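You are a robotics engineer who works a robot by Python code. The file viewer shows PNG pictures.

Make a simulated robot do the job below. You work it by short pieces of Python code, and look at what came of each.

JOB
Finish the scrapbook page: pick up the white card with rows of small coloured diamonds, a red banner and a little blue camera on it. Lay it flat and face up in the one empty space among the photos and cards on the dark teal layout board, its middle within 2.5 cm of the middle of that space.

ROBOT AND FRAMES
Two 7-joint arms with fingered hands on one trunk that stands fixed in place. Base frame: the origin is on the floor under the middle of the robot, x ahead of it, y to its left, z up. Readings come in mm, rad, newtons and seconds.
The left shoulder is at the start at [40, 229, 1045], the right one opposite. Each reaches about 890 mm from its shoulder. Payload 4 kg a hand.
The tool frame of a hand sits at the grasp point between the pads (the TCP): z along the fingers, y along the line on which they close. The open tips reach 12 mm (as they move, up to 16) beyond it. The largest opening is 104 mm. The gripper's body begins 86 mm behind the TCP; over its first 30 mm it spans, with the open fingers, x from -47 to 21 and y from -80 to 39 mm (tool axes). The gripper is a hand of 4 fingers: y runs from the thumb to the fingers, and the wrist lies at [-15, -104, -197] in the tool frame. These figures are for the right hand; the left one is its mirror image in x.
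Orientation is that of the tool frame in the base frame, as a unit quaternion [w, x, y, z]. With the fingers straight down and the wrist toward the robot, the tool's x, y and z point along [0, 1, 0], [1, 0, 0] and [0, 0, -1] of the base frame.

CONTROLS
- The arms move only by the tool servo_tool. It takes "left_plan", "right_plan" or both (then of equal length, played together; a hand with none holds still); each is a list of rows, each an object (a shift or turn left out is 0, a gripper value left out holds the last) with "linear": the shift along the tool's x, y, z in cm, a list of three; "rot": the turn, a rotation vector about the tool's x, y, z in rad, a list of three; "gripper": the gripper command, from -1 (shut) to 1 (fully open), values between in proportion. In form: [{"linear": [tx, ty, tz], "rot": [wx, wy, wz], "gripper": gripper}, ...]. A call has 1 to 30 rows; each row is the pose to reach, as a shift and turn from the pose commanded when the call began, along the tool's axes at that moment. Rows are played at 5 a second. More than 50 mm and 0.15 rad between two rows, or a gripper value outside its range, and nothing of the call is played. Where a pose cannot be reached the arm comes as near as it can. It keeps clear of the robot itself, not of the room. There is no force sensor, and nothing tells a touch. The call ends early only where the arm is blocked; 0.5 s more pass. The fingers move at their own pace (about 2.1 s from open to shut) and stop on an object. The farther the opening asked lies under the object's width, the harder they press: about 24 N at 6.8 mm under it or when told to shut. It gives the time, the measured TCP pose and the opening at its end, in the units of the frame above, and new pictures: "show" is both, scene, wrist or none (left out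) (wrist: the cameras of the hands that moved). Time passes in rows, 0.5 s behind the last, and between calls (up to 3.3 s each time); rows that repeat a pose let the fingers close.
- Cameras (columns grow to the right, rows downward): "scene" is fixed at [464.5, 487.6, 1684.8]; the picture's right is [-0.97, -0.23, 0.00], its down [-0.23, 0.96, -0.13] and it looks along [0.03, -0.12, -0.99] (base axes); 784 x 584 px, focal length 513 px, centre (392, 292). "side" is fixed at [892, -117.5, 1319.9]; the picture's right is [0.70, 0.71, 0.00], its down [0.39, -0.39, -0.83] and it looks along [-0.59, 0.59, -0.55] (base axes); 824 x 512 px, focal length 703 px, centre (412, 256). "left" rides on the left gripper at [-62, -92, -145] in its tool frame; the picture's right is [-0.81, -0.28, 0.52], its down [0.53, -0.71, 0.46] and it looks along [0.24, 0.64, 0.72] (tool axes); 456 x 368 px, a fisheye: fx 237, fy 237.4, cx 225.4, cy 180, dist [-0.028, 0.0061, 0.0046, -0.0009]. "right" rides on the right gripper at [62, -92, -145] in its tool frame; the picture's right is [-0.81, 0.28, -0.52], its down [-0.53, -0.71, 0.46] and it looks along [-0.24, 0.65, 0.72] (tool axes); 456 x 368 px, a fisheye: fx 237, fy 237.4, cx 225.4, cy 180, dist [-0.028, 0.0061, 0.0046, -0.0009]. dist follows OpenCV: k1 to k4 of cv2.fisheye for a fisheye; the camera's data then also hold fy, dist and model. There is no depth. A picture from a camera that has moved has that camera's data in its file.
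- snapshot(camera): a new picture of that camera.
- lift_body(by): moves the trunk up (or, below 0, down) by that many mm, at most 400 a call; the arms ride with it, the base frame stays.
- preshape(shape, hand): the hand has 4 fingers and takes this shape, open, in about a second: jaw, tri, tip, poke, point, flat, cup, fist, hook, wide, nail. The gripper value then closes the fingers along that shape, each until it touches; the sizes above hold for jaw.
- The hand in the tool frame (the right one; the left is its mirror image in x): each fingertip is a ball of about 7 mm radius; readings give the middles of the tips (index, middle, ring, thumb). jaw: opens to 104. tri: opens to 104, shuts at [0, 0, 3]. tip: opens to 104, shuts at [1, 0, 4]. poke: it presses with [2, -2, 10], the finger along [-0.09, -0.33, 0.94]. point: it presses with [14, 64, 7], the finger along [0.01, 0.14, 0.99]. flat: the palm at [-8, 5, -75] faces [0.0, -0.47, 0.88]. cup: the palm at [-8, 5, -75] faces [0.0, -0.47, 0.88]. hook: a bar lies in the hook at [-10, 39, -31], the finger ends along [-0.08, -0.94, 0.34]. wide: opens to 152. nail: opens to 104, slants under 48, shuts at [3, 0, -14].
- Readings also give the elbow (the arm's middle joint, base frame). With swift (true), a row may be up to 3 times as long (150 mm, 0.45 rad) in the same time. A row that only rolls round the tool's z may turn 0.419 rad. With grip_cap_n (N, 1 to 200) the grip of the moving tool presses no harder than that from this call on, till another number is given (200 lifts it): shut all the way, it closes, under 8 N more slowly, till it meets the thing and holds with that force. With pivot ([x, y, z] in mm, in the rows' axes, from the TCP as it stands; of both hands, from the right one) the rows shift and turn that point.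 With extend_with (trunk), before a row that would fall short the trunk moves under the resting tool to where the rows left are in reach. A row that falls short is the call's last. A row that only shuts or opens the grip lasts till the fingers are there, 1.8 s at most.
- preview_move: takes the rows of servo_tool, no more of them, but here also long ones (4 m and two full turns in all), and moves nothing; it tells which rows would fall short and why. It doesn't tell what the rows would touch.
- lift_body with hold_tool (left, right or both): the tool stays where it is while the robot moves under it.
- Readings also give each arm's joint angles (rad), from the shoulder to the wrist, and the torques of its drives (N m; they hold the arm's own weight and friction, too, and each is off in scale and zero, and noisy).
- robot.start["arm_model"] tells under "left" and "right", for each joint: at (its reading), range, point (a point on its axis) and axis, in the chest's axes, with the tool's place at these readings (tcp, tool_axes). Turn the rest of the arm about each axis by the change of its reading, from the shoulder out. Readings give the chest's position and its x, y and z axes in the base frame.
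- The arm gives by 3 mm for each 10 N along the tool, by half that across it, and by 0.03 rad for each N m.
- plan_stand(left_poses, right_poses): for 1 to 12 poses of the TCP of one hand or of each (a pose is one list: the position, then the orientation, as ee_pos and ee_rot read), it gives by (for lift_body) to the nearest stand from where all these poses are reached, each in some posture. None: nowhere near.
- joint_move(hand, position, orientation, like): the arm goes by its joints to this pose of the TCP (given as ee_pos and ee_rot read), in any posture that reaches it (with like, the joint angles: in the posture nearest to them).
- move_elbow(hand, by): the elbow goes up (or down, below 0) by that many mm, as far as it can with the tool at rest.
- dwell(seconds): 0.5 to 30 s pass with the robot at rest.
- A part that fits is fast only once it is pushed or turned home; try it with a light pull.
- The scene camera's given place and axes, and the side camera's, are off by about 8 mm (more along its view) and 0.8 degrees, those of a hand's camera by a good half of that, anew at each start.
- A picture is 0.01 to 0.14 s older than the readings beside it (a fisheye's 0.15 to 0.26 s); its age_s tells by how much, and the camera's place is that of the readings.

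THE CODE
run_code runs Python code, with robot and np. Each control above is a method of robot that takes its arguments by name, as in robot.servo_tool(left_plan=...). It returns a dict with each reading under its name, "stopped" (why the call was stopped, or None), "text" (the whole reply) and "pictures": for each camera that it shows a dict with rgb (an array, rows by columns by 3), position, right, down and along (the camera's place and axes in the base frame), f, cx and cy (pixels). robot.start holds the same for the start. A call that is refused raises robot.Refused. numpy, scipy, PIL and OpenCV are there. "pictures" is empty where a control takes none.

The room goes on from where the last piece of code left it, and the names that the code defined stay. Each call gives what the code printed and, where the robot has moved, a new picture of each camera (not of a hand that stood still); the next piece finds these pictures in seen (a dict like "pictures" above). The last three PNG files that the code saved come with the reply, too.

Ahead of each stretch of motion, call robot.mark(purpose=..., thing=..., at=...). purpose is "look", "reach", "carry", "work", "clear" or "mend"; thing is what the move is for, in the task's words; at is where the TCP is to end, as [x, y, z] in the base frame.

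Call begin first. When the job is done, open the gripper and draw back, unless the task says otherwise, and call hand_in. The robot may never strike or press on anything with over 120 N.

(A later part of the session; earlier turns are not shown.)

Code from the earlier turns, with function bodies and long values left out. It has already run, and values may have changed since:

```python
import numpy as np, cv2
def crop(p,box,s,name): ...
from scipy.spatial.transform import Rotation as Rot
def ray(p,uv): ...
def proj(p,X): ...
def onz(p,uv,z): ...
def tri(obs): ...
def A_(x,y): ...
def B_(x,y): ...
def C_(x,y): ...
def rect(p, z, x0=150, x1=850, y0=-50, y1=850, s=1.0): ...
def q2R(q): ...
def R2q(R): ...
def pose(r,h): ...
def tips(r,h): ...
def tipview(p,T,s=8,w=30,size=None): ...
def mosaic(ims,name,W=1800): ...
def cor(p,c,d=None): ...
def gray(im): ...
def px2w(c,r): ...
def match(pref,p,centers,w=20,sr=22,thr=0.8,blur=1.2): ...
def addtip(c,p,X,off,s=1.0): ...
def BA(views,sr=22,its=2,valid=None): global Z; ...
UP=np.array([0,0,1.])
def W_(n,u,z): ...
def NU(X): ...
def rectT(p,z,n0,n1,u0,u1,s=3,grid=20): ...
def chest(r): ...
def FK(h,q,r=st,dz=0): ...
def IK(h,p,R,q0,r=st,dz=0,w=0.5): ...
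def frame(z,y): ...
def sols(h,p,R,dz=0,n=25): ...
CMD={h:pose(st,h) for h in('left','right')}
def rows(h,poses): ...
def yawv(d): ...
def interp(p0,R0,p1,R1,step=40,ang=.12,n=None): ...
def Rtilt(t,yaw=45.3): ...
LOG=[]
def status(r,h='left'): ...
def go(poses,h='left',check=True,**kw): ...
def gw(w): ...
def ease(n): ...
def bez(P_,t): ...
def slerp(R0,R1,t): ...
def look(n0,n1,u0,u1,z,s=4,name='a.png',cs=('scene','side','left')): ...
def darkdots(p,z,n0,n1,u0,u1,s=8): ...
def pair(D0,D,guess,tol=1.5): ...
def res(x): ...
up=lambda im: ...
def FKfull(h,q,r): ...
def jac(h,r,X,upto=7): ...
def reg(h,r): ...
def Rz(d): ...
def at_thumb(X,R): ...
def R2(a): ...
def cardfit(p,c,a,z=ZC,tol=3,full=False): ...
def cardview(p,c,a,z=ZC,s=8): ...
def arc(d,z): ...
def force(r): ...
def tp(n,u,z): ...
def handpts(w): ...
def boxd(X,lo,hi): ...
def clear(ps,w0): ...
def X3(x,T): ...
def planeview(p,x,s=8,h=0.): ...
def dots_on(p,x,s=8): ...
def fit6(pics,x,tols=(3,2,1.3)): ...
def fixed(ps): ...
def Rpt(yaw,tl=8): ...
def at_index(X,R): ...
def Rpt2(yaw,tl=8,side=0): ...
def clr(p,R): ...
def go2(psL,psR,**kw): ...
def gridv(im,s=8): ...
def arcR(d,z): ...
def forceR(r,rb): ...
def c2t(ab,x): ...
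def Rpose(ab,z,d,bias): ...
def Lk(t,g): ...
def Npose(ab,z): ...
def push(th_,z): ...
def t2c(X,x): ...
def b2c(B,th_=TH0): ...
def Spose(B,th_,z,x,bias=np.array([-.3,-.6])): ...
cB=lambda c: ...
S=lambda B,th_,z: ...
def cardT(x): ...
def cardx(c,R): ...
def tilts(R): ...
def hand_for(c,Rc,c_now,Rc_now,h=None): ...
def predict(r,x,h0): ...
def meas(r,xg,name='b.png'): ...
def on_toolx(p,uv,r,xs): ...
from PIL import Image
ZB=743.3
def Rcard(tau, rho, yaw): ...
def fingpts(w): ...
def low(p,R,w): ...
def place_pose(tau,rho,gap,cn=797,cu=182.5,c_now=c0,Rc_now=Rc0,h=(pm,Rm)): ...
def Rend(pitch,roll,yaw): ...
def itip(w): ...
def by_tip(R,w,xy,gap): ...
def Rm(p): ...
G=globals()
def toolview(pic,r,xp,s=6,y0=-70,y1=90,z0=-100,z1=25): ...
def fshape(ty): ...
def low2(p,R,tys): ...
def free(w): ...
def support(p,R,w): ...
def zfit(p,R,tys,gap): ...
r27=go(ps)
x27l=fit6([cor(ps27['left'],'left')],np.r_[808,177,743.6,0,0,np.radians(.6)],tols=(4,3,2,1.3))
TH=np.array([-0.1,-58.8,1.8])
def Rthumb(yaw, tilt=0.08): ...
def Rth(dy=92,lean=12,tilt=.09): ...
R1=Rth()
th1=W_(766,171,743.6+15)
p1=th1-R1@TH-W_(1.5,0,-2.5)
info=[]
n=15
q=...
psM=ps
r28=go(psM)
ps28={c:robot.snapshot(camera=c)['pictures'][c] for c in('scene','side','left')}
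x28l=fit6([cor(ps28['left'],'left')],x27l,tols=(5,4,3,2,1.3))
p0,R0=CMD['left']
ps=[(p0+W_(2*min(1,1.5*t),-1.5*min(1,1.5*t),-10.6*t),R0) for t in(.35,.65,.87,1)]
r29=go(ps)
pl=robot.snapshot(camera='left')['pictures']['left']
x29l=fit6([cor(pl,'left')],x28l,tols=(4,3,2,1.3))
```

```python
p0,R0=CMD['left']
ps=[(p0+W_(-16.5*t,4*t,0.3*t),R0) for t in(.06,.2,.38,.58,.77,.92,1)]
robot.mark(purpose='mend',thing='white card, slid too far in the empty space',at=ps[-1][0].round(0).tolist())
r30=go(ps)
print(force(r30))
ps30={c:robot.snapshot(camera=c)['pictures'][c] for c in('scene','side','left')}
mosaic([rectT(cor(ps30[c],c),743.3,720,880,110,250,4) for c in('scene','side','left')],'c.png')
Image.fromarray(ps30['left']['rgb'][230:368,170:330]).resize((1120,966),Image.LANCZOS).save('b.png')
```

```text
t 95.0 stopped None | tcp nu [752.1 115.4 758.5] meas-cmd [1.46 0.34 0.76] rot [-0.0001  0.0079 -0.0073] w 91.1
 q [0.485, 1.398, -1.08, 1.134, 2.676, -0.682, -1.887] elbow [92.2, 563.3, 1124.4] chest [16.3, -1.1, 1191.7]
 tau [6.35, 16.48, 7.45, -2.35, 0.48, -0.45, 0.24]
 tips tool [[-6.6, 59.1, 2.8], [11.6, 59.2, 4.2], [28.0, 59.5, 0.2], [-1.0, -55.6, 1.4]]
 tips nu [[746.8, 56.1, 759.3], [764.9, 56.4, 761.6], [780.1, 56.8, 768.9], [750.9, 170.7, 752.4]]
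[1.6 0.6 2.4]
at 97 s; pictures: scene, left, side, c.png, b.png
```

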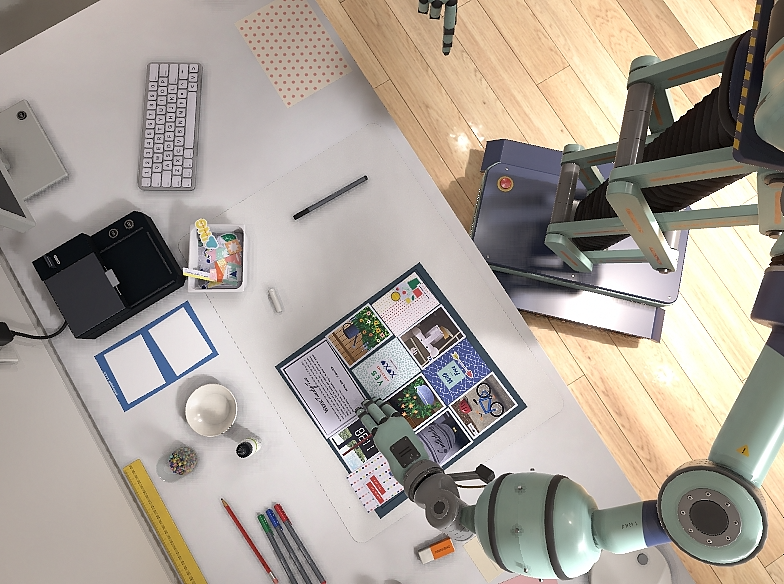

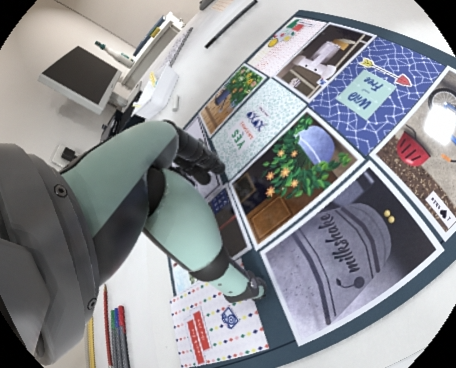

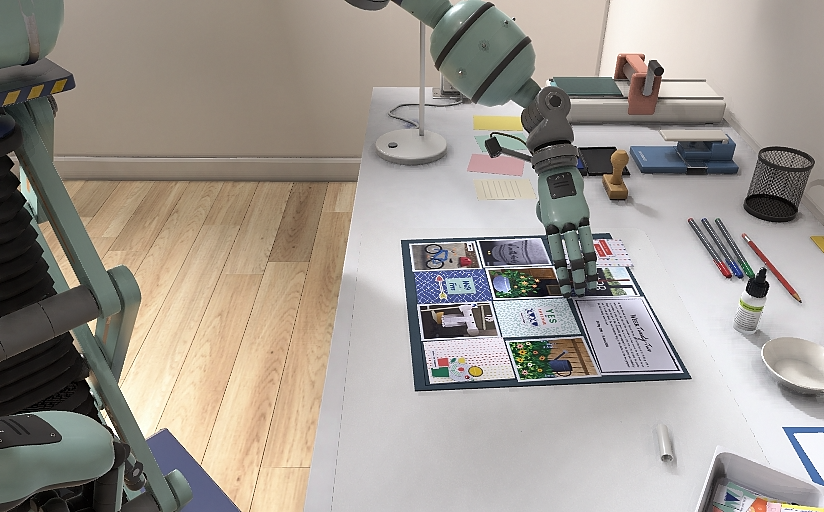

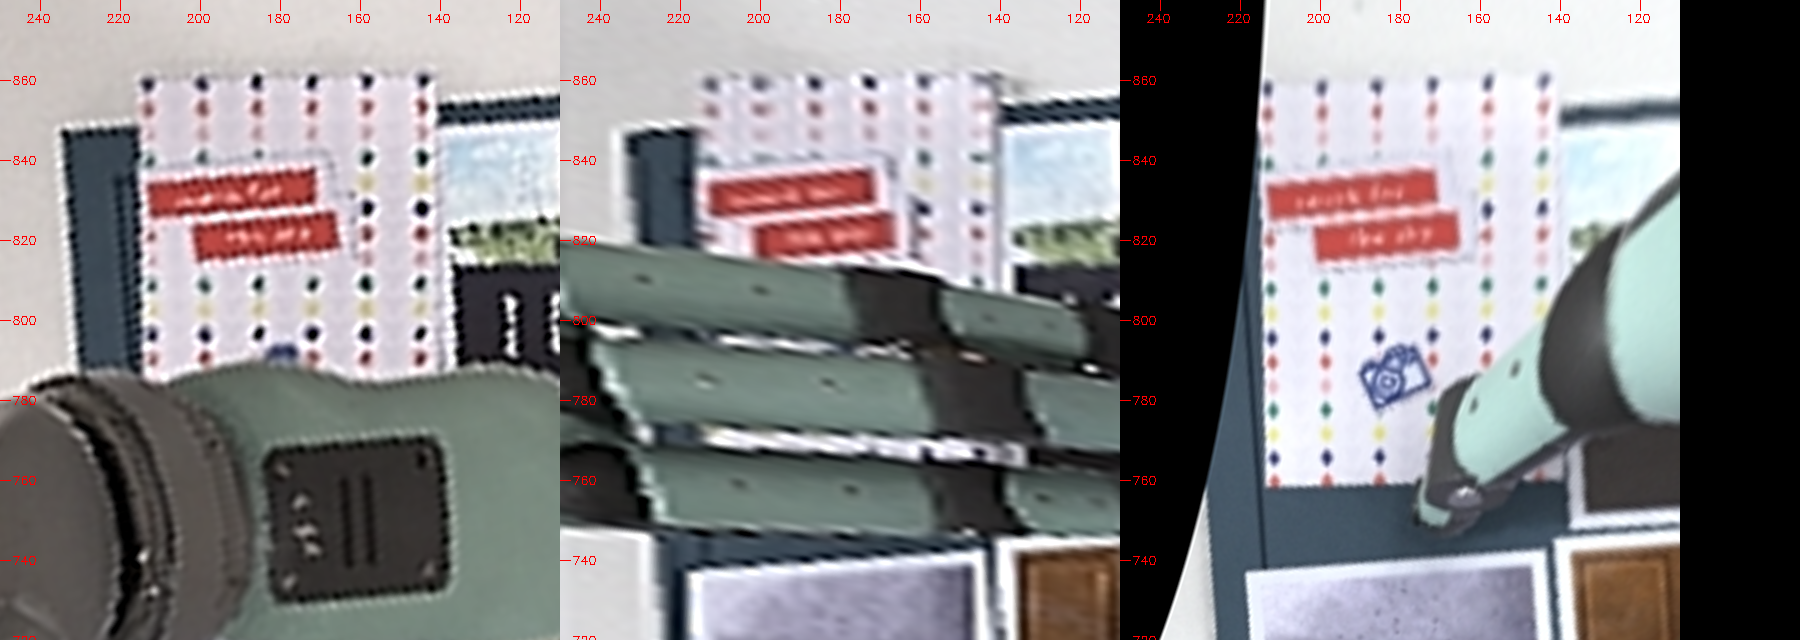

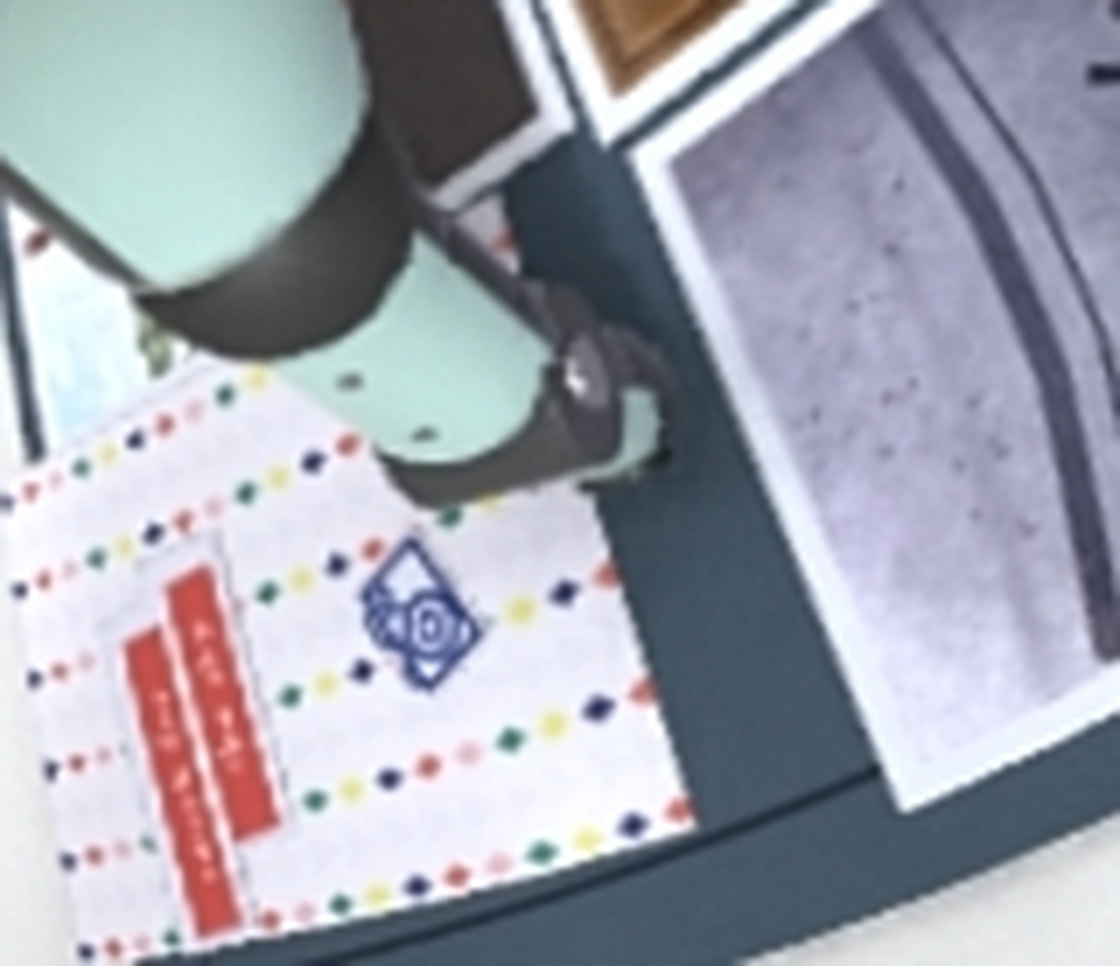

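```python
import linecache
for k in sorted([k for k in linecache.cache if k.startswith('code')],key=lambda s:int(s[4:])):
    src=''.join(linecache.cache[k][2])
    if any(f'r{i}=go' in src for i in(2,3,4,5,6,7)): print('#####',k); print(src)
for k in('r2','r3','r4','r5','r6','r7','r28','r29','r30'):
    r=G[k]; print(k,NU(tips(r,'left')).round(1).tolist(),pose(r,'left')[1][2].round(3),force(r))
```

```text
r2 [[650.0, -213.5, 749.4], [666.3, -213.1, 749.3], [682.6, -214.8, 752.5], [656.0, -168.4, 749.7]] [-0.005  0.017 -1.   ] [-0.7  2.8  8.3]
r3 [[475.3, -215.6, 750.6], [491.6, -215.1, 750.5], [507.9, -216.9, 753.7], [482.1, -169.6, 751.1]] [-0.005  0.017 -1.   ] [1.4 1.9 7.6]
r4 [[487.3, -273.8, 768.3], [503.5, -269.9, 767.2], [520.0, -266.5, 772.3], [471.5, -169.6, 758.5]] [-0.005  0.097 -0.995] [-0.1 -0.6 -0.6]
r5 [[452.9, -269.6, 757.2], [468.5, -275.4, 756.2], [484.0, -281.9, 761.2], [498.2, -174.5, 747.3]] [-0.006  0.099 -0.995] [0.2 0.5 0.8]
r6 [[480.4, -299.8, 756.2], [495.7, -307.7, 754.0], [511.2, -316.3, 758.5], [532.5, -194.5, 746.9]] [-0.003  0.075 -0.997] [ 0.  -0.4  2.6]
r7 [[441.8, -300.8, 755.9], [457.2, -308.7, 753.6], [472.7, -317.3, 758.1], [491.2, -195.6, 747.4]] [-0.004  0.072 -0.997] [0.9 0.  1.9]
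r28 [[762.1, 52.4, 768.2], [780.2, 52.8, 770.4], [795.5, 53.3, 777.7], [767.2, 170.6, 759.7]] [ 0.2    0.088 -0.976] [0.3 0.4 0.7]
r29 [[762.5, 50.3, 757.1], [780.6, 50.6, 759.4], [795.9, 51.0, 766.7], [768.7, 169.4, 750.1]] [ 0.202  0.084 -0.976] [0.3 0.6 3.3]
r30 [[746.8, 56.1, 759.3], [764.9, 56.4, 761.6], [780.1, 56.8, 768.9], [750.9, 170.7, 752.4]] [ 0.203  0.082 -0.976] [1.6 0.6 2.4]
at 97 s; pictures: none, as the robot has not moved
```

```python
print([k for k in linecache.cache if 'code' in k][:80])
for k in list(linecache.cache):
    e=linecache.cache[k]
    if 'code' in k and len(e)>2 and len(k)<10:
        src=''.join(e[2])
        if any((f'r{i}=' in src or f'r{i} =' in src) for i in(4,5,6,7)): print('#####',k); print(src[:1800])
for i in range(8): print(i,NU(LOG[i][1][0]).round(1),NU(pose(LOG[i][0],'left')[0]).round(1))
ims=[]
for k in('ps3','ps4','ps5','ps6','ps7'):
    if 'left' in G[k]: ims.append(np.array(Image.fromarray(G[k]['left']['rgb'][230:368,170:330]).resize((560,483),Image.LANCZOS)))
ims.append(np.array(Image.fromarray(pl['rgb'][230:368,170:330]).resize((560,483),Image.LANCZOS)))
Image.fromarray(np.vstack([np.hstack(ims[:3]),np.hstack(ims[3:6])])).save('a.png')
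```

```text
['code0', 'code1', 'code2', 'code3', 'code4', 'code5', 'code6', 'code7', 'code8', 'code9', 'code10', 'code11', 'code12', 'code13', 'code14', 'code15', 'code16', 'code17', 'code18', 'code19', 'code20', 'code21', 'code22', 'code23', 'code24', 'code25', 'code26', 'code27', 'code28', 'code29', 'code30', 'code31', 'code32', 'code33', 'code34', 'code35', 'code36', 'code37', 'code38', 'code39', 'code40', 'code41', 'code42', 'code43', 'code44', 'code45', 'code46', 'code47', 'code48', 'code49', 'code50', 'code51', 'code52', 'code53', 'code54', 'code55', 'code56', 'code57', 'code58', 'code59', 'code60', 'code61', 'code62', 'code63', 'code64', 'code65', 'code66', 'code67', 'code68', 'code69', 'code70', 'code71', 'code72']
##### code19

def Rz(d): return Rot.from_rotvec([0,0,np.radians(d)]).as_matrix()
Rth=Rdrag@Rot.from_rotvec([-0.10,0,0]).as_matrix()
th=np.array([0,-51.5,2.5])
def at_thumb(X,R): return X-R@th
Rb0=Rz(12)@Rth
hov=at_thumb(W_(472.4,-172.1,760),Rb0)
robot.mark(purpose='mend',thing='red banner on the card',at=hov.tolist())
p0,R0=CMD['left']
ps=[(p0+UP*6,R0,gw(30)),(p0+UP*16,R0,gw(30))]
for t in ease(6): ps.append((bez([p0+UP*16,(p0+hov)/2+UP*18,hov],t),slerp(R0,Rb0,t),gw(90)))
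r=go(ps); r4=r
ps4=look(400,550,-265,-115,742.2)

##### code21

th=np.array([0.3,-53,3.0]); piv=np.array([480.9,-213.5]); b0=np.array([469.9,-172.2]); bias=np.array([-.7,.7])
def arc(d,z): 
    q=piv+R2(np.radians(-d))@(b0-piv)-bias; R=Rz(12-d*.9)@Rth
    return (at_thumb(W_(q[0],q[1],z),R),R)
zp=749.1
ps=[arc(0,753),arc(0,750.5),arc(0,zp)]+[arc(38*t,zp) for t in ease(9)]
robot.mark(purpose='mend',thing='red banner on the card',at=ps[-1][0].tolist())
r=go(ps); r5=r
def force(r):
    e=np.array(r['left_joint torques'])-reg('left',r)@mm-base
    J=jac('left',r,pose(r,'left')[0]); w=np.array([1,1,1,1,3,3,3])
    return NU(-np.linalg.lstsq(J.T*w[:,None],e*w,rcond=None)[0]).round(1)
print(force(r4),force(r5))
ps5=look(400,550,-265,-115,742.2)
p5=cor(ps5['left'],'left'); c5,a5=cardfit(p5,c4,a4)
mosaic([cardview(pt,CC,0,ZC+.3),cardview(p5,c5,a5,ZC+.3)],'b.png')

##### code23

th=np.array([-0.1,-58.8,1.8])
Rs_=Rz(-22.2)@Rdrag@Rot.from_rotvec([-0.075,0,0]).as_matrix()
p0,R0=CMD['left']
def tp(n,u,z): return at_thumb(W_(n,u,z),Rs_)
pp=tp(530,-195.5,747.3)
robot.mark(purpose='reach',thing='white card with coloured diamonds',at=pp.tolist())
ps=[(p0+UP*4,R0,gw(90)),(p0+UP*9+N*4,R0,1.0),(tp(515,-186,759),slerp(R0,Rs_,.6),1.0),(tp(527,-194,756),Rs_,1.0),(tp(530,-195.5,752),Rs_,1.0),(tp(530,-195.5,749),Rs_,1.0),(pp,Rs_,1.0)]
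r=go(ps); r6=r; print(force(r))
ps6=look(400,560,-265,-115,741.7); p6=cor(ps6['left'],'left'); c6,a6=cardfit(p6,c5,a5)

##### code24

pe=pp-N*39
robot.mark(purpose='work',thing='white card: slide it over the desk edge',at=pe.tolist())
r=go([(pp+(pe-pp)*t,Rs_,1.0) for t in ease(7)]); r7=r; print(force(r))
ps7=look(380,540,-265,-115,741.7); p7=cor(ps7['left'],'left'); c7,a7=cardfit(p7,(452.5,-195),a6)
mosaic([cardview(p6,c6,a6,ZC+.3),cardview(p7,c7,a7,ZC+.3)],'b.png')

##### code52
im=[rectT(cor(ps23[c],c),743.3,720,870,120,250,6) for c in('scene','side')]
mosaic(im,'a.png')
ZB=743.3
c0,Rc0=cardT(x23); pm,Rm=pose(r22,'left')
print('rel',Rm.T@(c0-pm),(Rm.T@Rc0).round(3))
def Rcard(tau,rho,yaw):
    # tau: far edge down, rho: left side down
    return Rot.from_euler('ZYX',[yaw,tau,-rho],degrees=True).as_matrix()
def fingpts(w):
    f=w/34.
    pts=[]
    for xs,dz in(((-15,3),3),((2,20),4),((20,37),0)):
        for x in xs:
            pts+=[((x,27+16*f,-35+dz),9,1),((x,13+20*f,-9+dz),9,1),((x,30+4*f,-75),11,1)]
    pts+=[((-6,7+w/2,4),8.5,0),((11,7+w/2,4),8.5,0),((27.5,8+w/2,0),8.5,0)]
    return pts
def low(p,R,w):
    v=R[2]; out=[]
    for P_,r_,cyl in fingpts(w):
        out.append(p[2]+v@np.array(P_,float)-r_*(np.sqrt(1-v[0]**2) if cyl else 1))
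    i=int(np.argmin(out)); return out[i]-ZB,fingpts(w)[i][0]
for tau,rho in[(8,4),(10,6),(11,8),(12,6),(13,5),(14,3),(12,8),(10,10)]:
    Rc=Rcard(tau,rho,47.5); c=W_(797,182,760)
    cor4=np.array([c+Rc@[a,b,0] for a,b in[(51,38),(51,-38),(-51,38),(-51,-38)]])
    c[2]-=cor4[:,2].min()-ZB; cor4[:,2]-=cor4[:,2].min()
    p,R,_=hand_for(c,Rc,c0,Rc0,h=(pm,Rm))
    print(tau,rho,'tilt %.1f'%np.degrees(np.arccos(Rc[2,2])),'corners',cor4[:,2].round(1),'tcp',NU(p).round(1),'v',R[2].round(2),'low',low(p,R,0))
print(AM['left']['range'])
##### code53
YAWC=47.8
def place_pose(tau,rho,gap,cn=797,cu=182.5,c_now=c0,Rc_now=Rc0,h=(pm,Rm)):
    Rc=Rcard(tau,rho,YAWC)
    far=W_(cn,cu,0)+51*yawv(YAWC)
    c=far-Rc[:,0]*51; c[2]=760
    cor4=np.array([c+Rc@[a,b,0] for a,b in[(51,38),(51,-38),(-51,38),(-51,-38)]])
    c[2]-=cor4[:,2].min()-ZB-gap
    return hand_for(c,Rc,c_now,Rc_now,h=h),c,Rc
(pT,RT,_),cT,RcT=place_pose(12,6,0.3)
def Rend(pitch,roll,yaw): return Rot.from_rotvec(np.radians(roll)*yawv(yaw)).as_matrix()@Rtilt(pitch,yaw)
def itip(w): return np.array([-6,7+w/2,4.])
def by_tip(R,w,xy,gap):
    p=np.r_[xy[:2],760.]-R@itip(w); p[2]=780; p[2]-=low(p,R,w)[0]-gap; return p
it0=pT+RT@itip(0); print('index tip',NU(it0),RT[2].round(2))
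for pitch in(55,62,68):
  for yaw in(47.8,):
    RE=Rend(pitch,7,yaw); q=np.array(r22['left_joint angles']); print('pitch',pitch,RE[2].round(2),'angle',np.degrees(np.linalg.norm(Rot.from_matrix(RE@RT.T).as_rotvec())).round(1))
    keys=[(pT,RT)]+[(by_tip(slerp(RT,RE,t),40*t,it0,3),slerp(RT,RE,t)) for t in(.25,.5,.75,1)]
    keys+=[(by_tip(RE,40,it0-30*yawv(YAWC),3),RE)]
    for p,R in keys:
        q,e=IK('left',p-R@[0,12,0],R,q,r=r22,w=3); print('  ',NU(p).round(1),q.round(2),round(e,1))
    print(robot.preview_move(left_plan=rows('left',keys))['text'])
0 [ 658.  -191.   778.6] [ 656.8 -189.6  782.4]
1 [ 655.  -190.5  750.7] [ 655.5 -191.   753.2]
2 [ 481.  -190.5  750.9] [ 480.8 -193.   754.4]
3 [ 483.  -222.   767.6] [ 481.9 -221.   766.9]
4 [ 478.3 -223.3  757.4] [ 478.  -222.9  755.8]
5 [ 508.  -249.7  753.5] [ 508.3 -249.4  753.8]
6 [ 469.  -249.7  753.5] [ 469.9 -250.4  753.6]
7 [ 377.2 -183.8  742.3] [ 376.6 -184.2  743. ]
at 97 s; pictures: a.png
```

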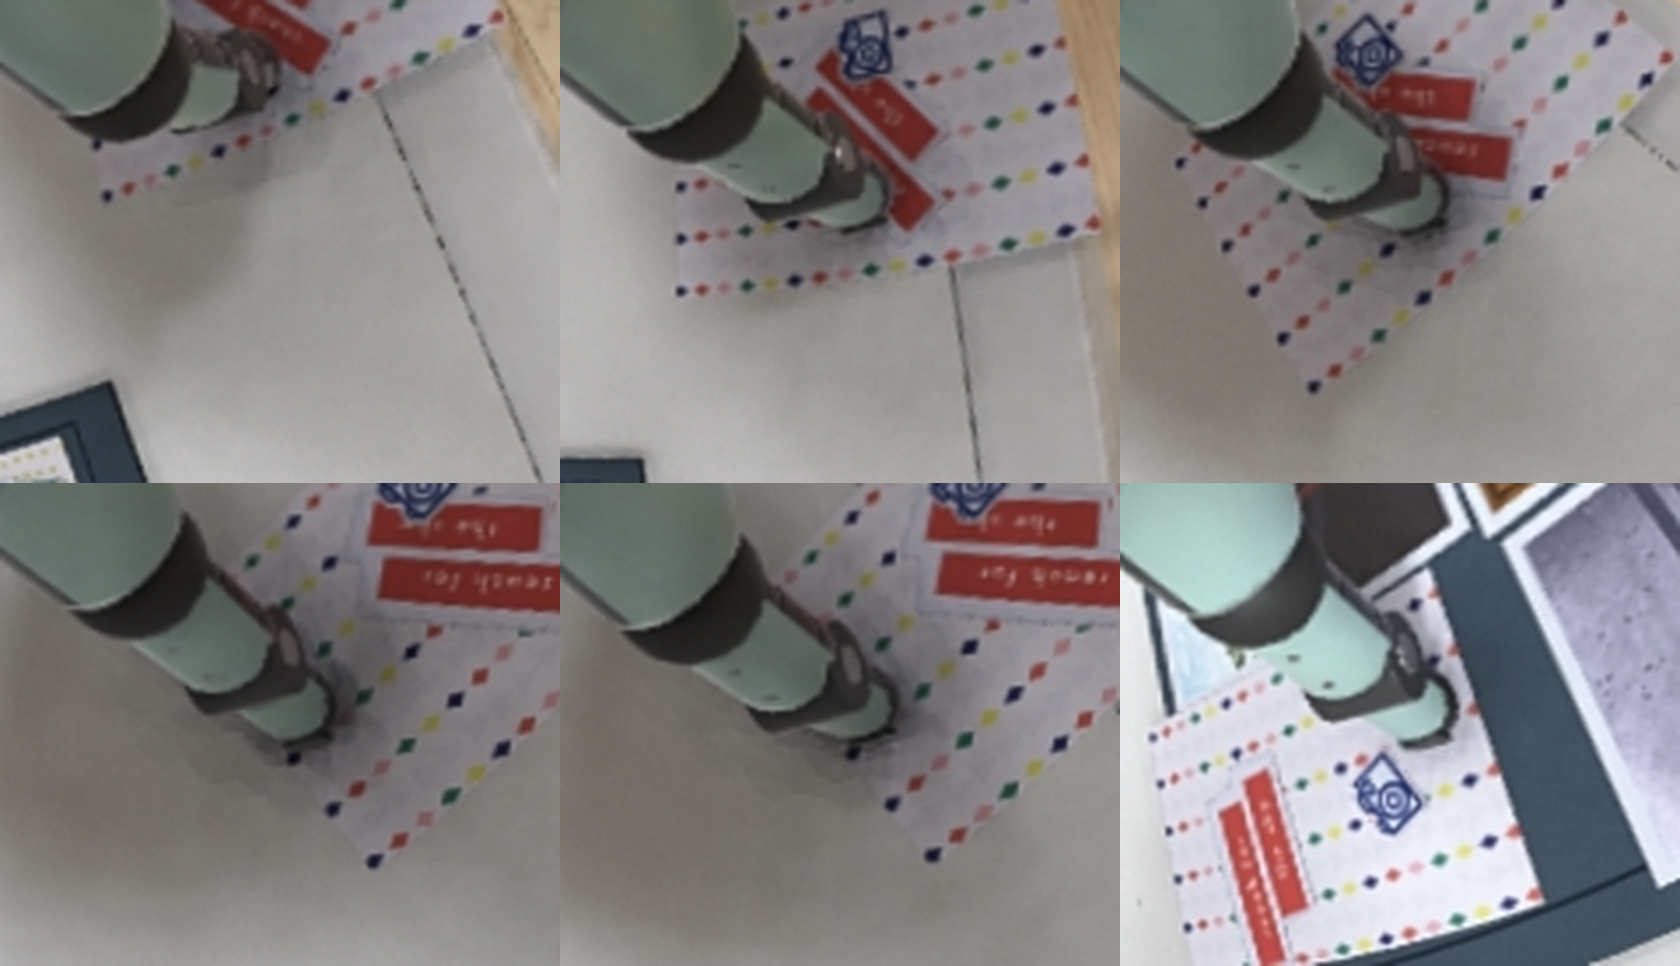

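```python
def Rth2(dy=90,lean=4,tilt=.08):
    return Rot.from_rotvec(-np.radians(lean)*yawv(45.3+dy)).as_matrix()@Rthumb(45.3+dy,tilt)
R1=Rth2(); p0,R0=CMD['left']
THW=np.array([0,-83,-10.])
p1=W_(768,171,0)-R1@THW; p1[2]=743.6+7+9-(R1@TH)[2]+1.5
p1-=W_(1.2,-.5,0)
ps=[(p0+UP*5,R0)]
for t in(.12,.35,.62,.86,1): ps.append((bez([p0+UP*5,(p0+p1)/2+UP*8,p1],t),slerp(R0,R1,t)))
print([ (round((p+R@TH)[2]-ZB-8.5,1),low2(p,R,free(104))[0]) for p,R in ps])
robot.mark(purpose='mend',thing='white card, slid too far in the empty space',at=p1.round(0).tolist())
r31=go(ps)
if r31 is not None:
    r32=robot.preshape(shape='wide',hand='left'); status(r32); print(force(r32))
    pl=robot.snapshot(camera='left')['pictures']['left']
    x32l=fit6([cor(pl,'left')],x29l,tols=(5,4,3,2,1.3)); print(t2c(tips(r32,'left'),x32l).round(1))
    Image.fromarray(pl['rgb'][230:368,170:330]).resize((1120,966),Image.LANCZOS).save('b.png')
```

```text
[(np.float64(4.0), np.float64(11.5)), (np.float64(5.8), np.float64(13.2)), (np.float64(8.4), np.float64(15.7)), (np.float64(9.9), np.float64(17.2)), (np.float64(9.9), np.float64(17.2)), (np.float64(9.3), np.float64(16.6))]
t 100.1 stopped None | tcp nu [768.2  87.  765.8] meas-cmd [ 1.14 -0.98 -1.78] rot [-0.0047  0.0036 -0.0033] w 101.1
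 q [0.688, 1.25, -1.103, 0.892, 2.466, -0.951, -1.698] elbow [138.2, 544.6, 1099.0] chest [16.6, -1.0, 1191.7]
 tau [10.04, 15.39, 7.89, -1.38, 0.68, -0.16, 0.09]
 tips tool [[-6.6, 59.1, 2.8], [11.6, 59.2, 4.2], [28.0, 59.5, 0.2], [-0.2, -59.3, 2.4]]
 tips nu [[761.3, 27.9, 767.3], [779.5, 27.6, 767.1], [795.6, 27.6, 772.2], [768.6, 145.9, 758.6]]
t 101.0 stopped None | tcp nu [768.2  87.2 765.8] meas-cmd [ 1.21 -0.77 -1.78] rot [-0.004   0.0017 -0.0006] w 151.0
 q [0.688, 1.25, -1.103, 0.892, 2.466, -0.949, -1.7] elbow [138.2, 544.6, 1099.0] chest [16.5, -0.9, 1191.7]
 tau [10.6, 15.25, 7.9, -1.58, 0.55, -0.25, 0.15]
 tips tool [[-6.1, 82.5, -13.0], [10.3, 80.8, -12.6], [27.6, 79.1, -13.9], [-1.0, -82.9, -14.3]]
 tips nu [[760.8, 6.0, 785.0], [777.2, 7.7, 785.6], [794.4, 9.5, 787.9], [766.8, 171.0, 773.2]]
[ 0.7  0.5 -0.1]
code27:12: RuntimeWarning: invalid value encountered in divide
  g=planeview(p,x,s)[...,0].astype(np.float32); g=g/cv2.GaussianBlur(g,(0,0),4*s)
Traceback (most recent call last):
  File "code73", line 15, in <module>
    x32l=fit6([cor(pl,'left')],x29l,tols=(5,4,3,2,1.3)); print(t2c(tips(r32,'left'),x32l).round(1))
  File "code27", line 28, in fit6
    s=least_squares(lambda y:np.concatenate([(proj(p,X3(y,T))-uv).ravel() for p,T,uv in obs]),x,loss='soft_l1',f_scale=.3,x_scale=[1,1,1,.01,.01,.01]); x=s.x
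  File "code27", line 28, in <lambda>
    s=least_squares(lambda y:np.concatenate([(proj(p,X3(y,T))-uv).ravel() for p,T,uv in obs]),x,loss='soft_l1',f_scale=.3,x_scale=[1,1,1,.01,.01,.01]); x=s.x
                             ~~~~~~~~~~~~~~^^^^^^^^^^^^^^^^^^^^^^^^^^^^^^^^^^^^^^^^^^^^^^^^^^
ValueError: need at least one array to concatenate
at 101 s; pictures: scene, left, side
```

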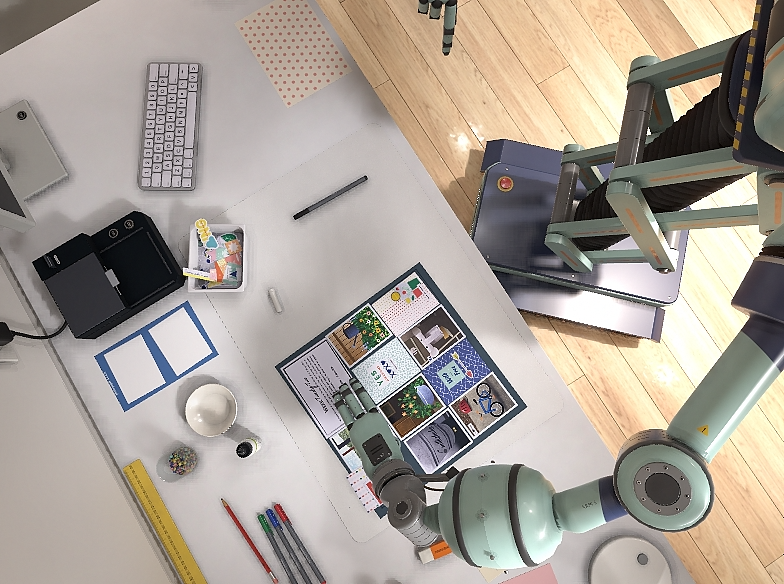

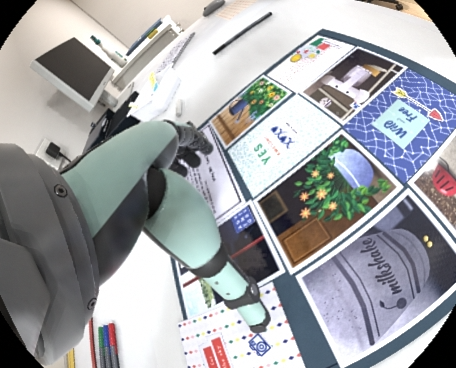

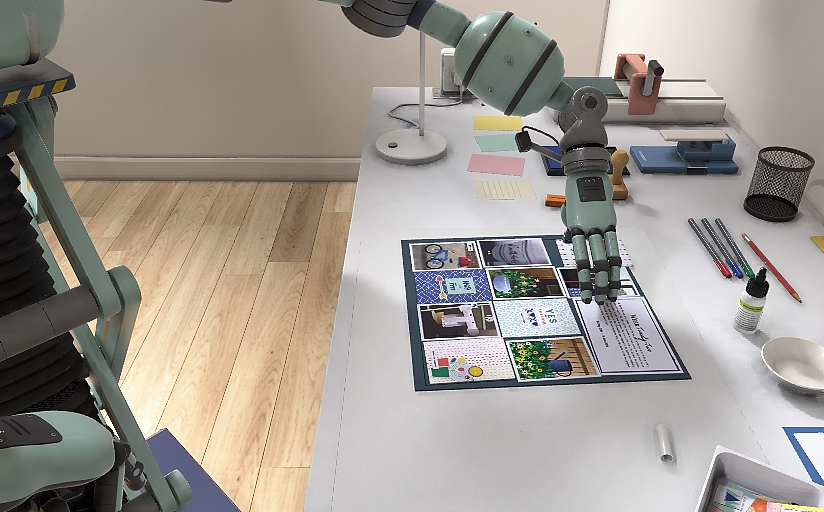

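```python
mosaic([rectT(cor(pl,'left'),743.5,720,880,110,250,5),toolview(cor(pl,'left'),r32,-8,s=5,y0=-110,y1=50,z0=-100,z1=30)],'a.png')
Image.fromarray(pl['rgb'][230:368,170:330]).resize((1120,966),Image.LANCZOS).save('b.png')
p0,R0=CMD['left']; q=np.array(r32['left_joint angles'])
print(IK('left',p0+W_(2.5,0,-24.5)-R0@[0,12,0],R0,q,r=r32,w=3))
```

```text
(array([ 0.70176396,  1.14151652, -1.10122957,  0.69090314,  2.46334311,
       -1.01691823, -1.78415448]), np.float64(0.05215801923328772))
at 101 s; pictures: a.png, b.png
```

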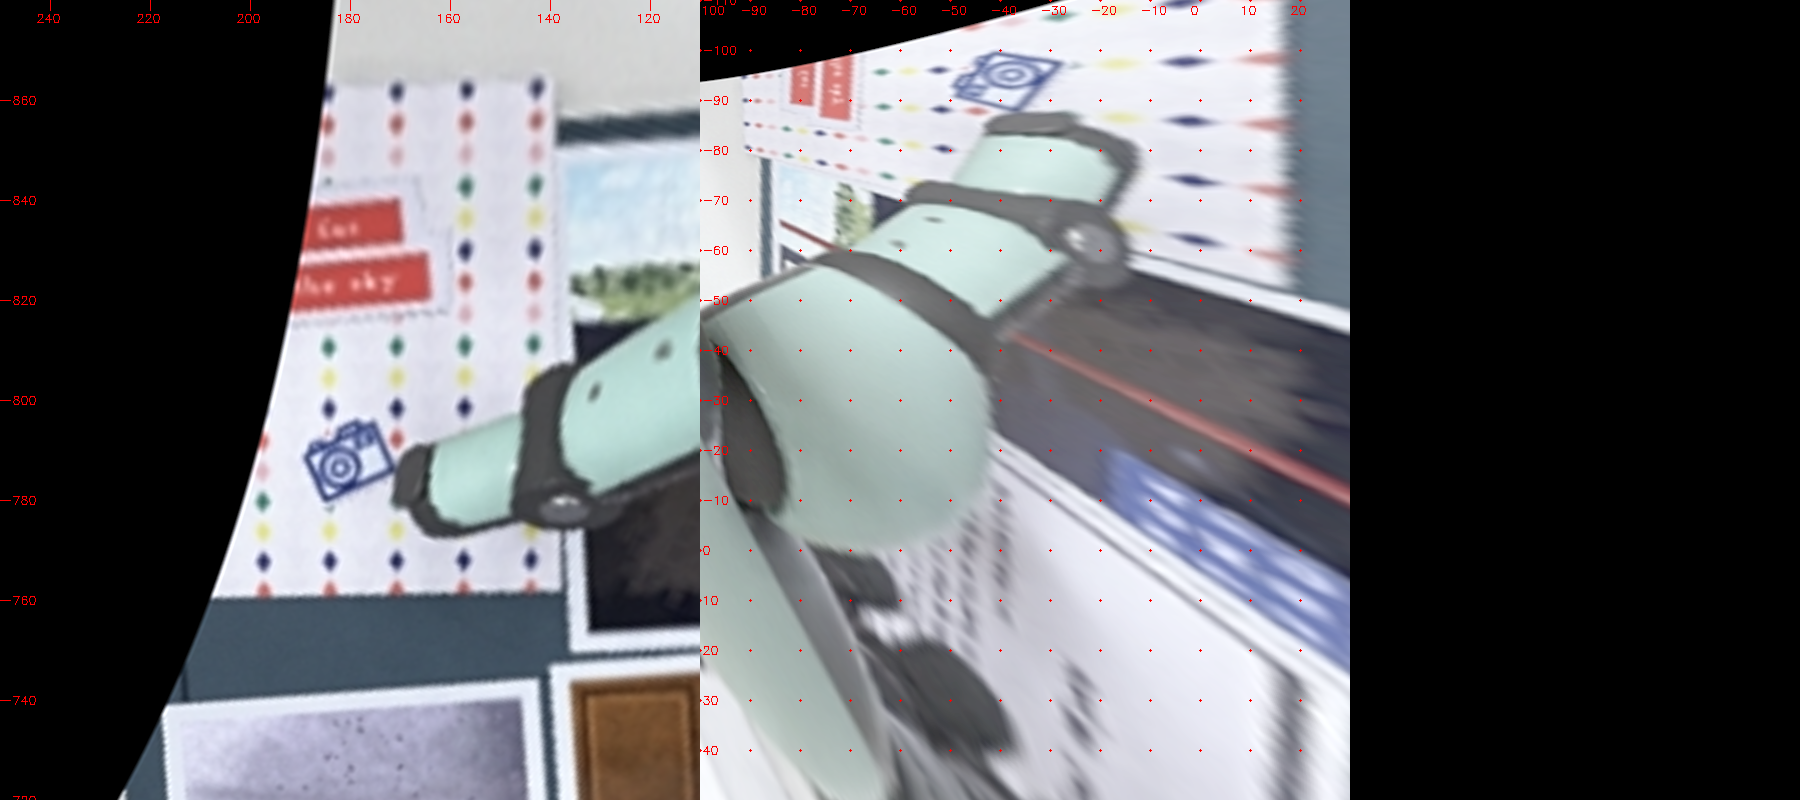

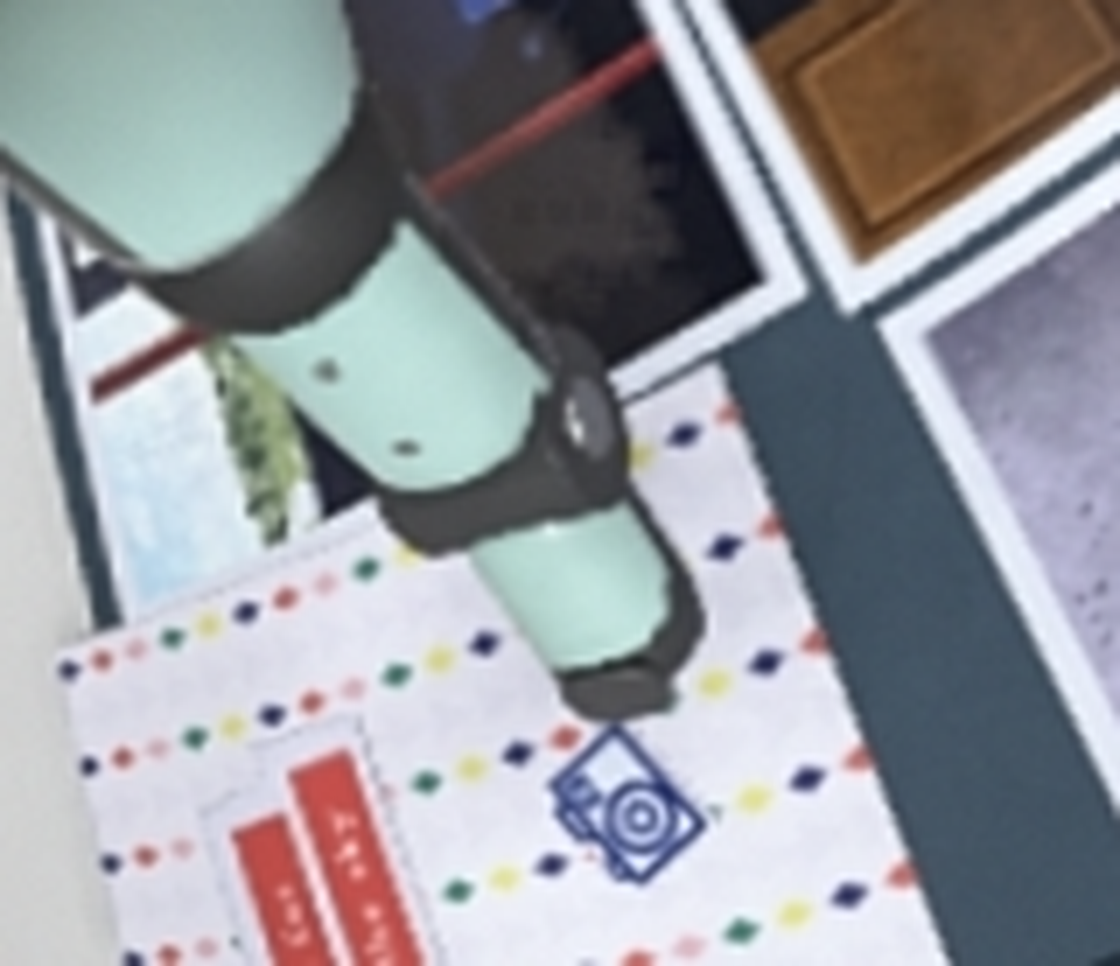

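```python
p0,R0=CMD['left']
ps=[(p0+W_(3.5*min(1,1.5*t),-1*min(1,1.5*t),-24.6*t),R0) for t in(.2,.48,.74,.91,1)]
robot.mark(purpose='mend',thing='white card, slid too far in the empty space',at=ps[-1][0].round(0).tolist())
r33=go(ps)
print(force(r33))
pl=robot.snapshot(camera='left')['pictures']['left']
mosaic([rectT(cor(pl,'left'),743.5,720,880,110,250,5)],'a.png')
Image.fromarray(pl['rgb'][230:368,170:330]).resize((1120,966),Image.LANCZOS).save('b.png')
```

```text
t 102.5 stopped None | tcp nu [768.5  86.9 741.5] meas-cmd [-2.01 -0.06 -1.48] rot [-0.0047  0.0036 -0.0033] w 152.0
 q [0.677, 1.173, -1.084, 0.775, 2.461, -0.977, -1.752] elbow [147.1, 537.2, 1077.8] chest [16.4, -1.2, 1191.8]
 tau [10.68, 15.22, 6.82, -1.27, 0.4, -0.16, 0.14]
 tips tool [[-5.9, 81.7, -15.1], [11.5, 82.7, -13.6], [27.5, 82.9, -16.7], [-0.2, -83.9, -15.9]]
 tips nu [[761.0, 6.7, 762.7], [778.4, 5.5, 762.4], [794.2, 5.5, 766.5], [768.0, 171.8, 750.5]]
[0.4 0.3 0.9]
at 103 s; pictures: scene, left, side, a.png, b.png
```

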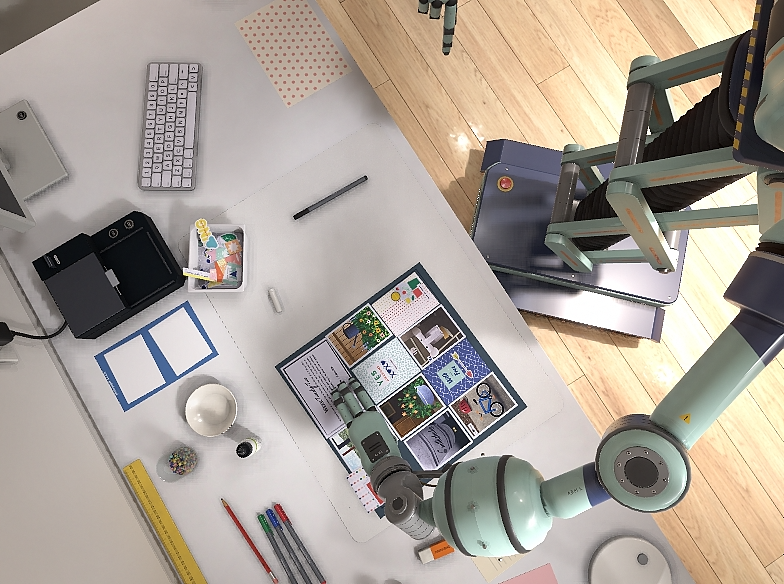

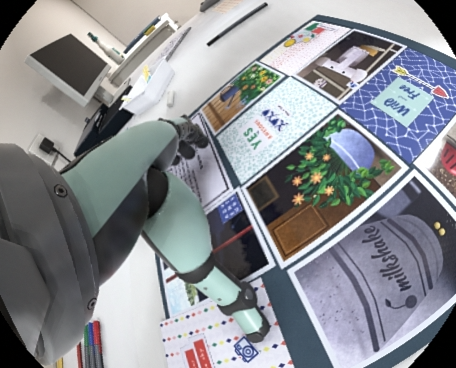

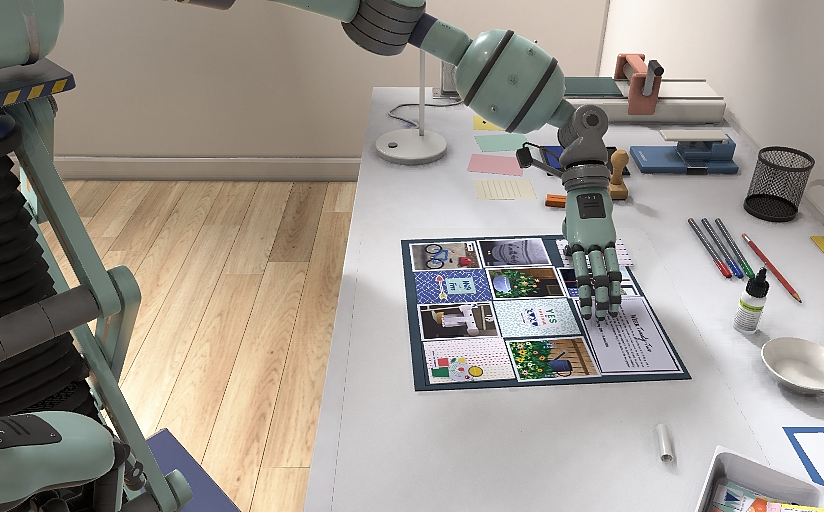

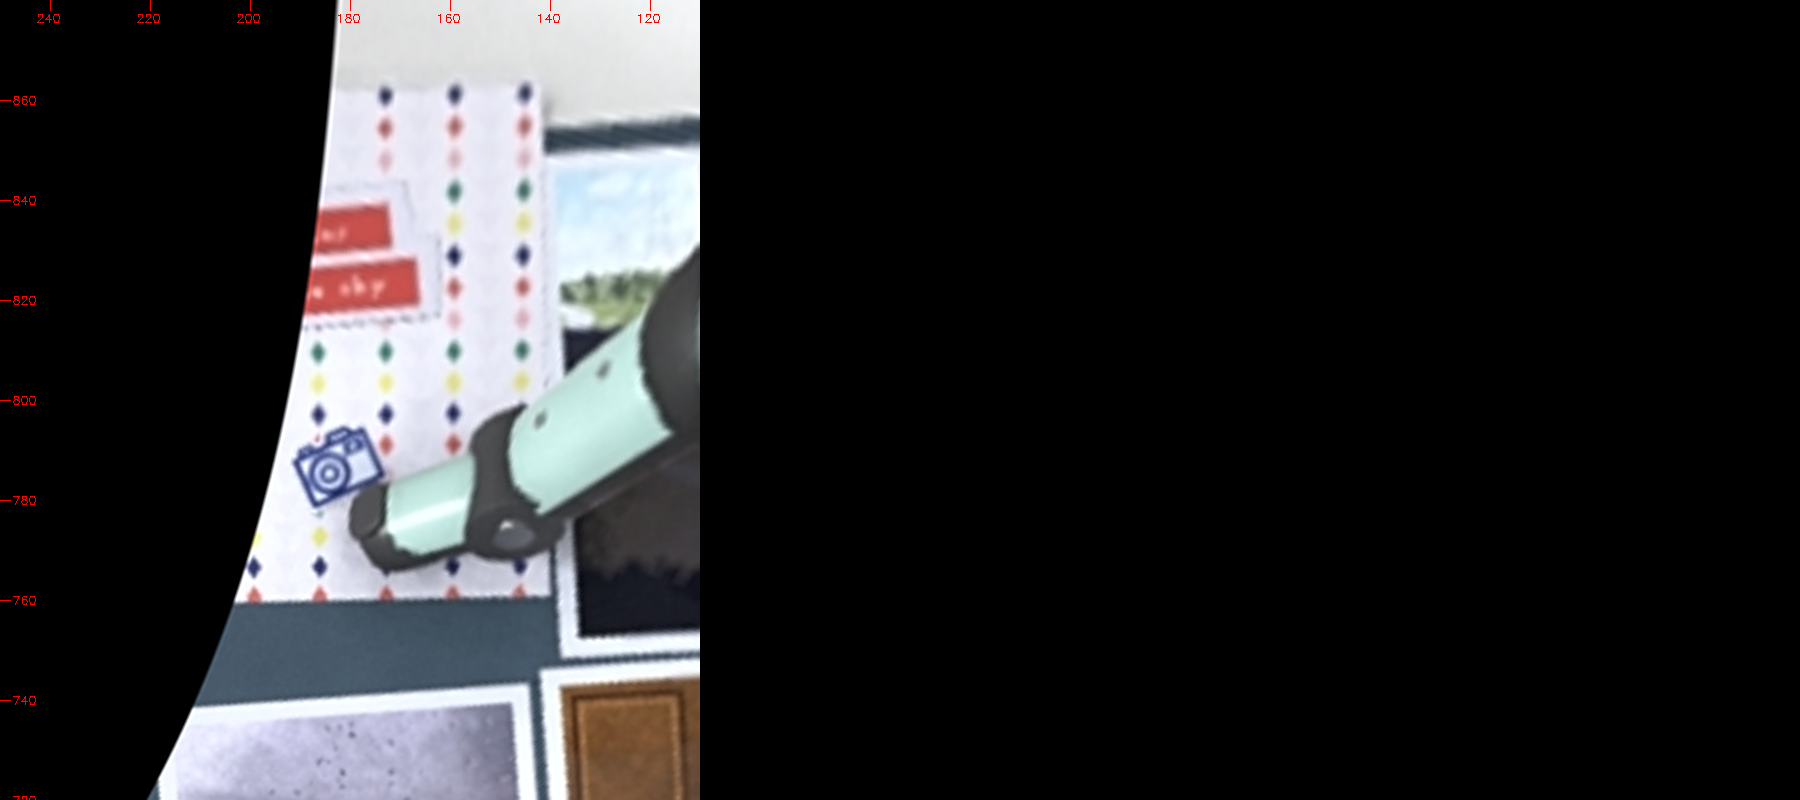

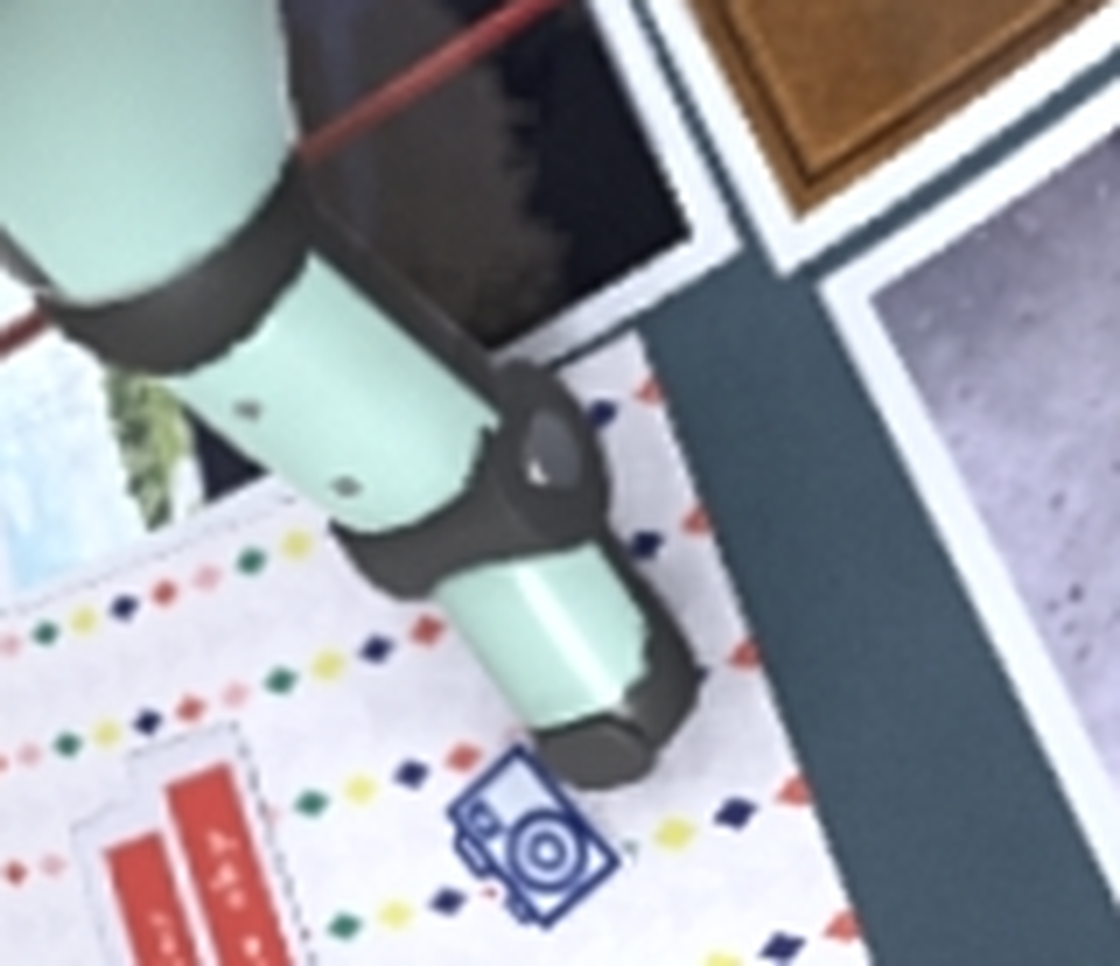

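```python
p0,R0=CMD['left']
ps=[(p0+W_(0,0,-1.5),R0),(p0+W_(0,0,-2.4),R0)]+[(p0+W_(-19.5*t,3.5*t,-2.4-.4*t),R0) for t in(.08,.24,.42,.6,.78,.92,1)]
robot.mark(purpose='mend',thing='white card, slid too far in the empty space',at=ps[-1][0].round(0).tolist())
r34=go(ps)
print(force(r34))
ps34={c:robot.snapshot(camera=c)['pictures'][c] for c in('scene','side','left')}
mosaic([rectT(cor(ps34[c],c),743.3,720,880,110,250,4) for c in('scene','side','left')],'c.png')
Image.fromarray(ps34['left']['rgb'][230:368,170:330]).resize((1120,966),Image.LANCZOS).save('b.png')
```

```text
t 104.8 stopped None | tcp nu [753.4  91.2 739.7] meas-cmd [ 2.38  0.77 -0.48] rot [ 0.0037  0.0047 -0.0066] w 152.0
 q [0.607, 1.237, -1.073, 0.913, 2.484, -0.899, -1.735] elbow [128.1, 544.9, 1086.8] chest [16.4, -1.3, 1191.7]
 tau [7.21, 14.61, 6.34, -1.36, 0.56, -0.41, 0.37]
 tips tool [[-5.9, 81.7, -15.1], [11.5, 82.7, -13.6], [27.5, 82.9, -16.7], [-0.2, -83.9, -15.9]]
 tips nu [[745.5, 10.9, 760.3], [763.0, 9.7, 760.1], [778.7, 9.6, 764.3], [753.1, 176.1, 749.3]]
[2.1 0.7 3.6]
at 105 s; pictures: scene, left, side, c.png, b.png
```

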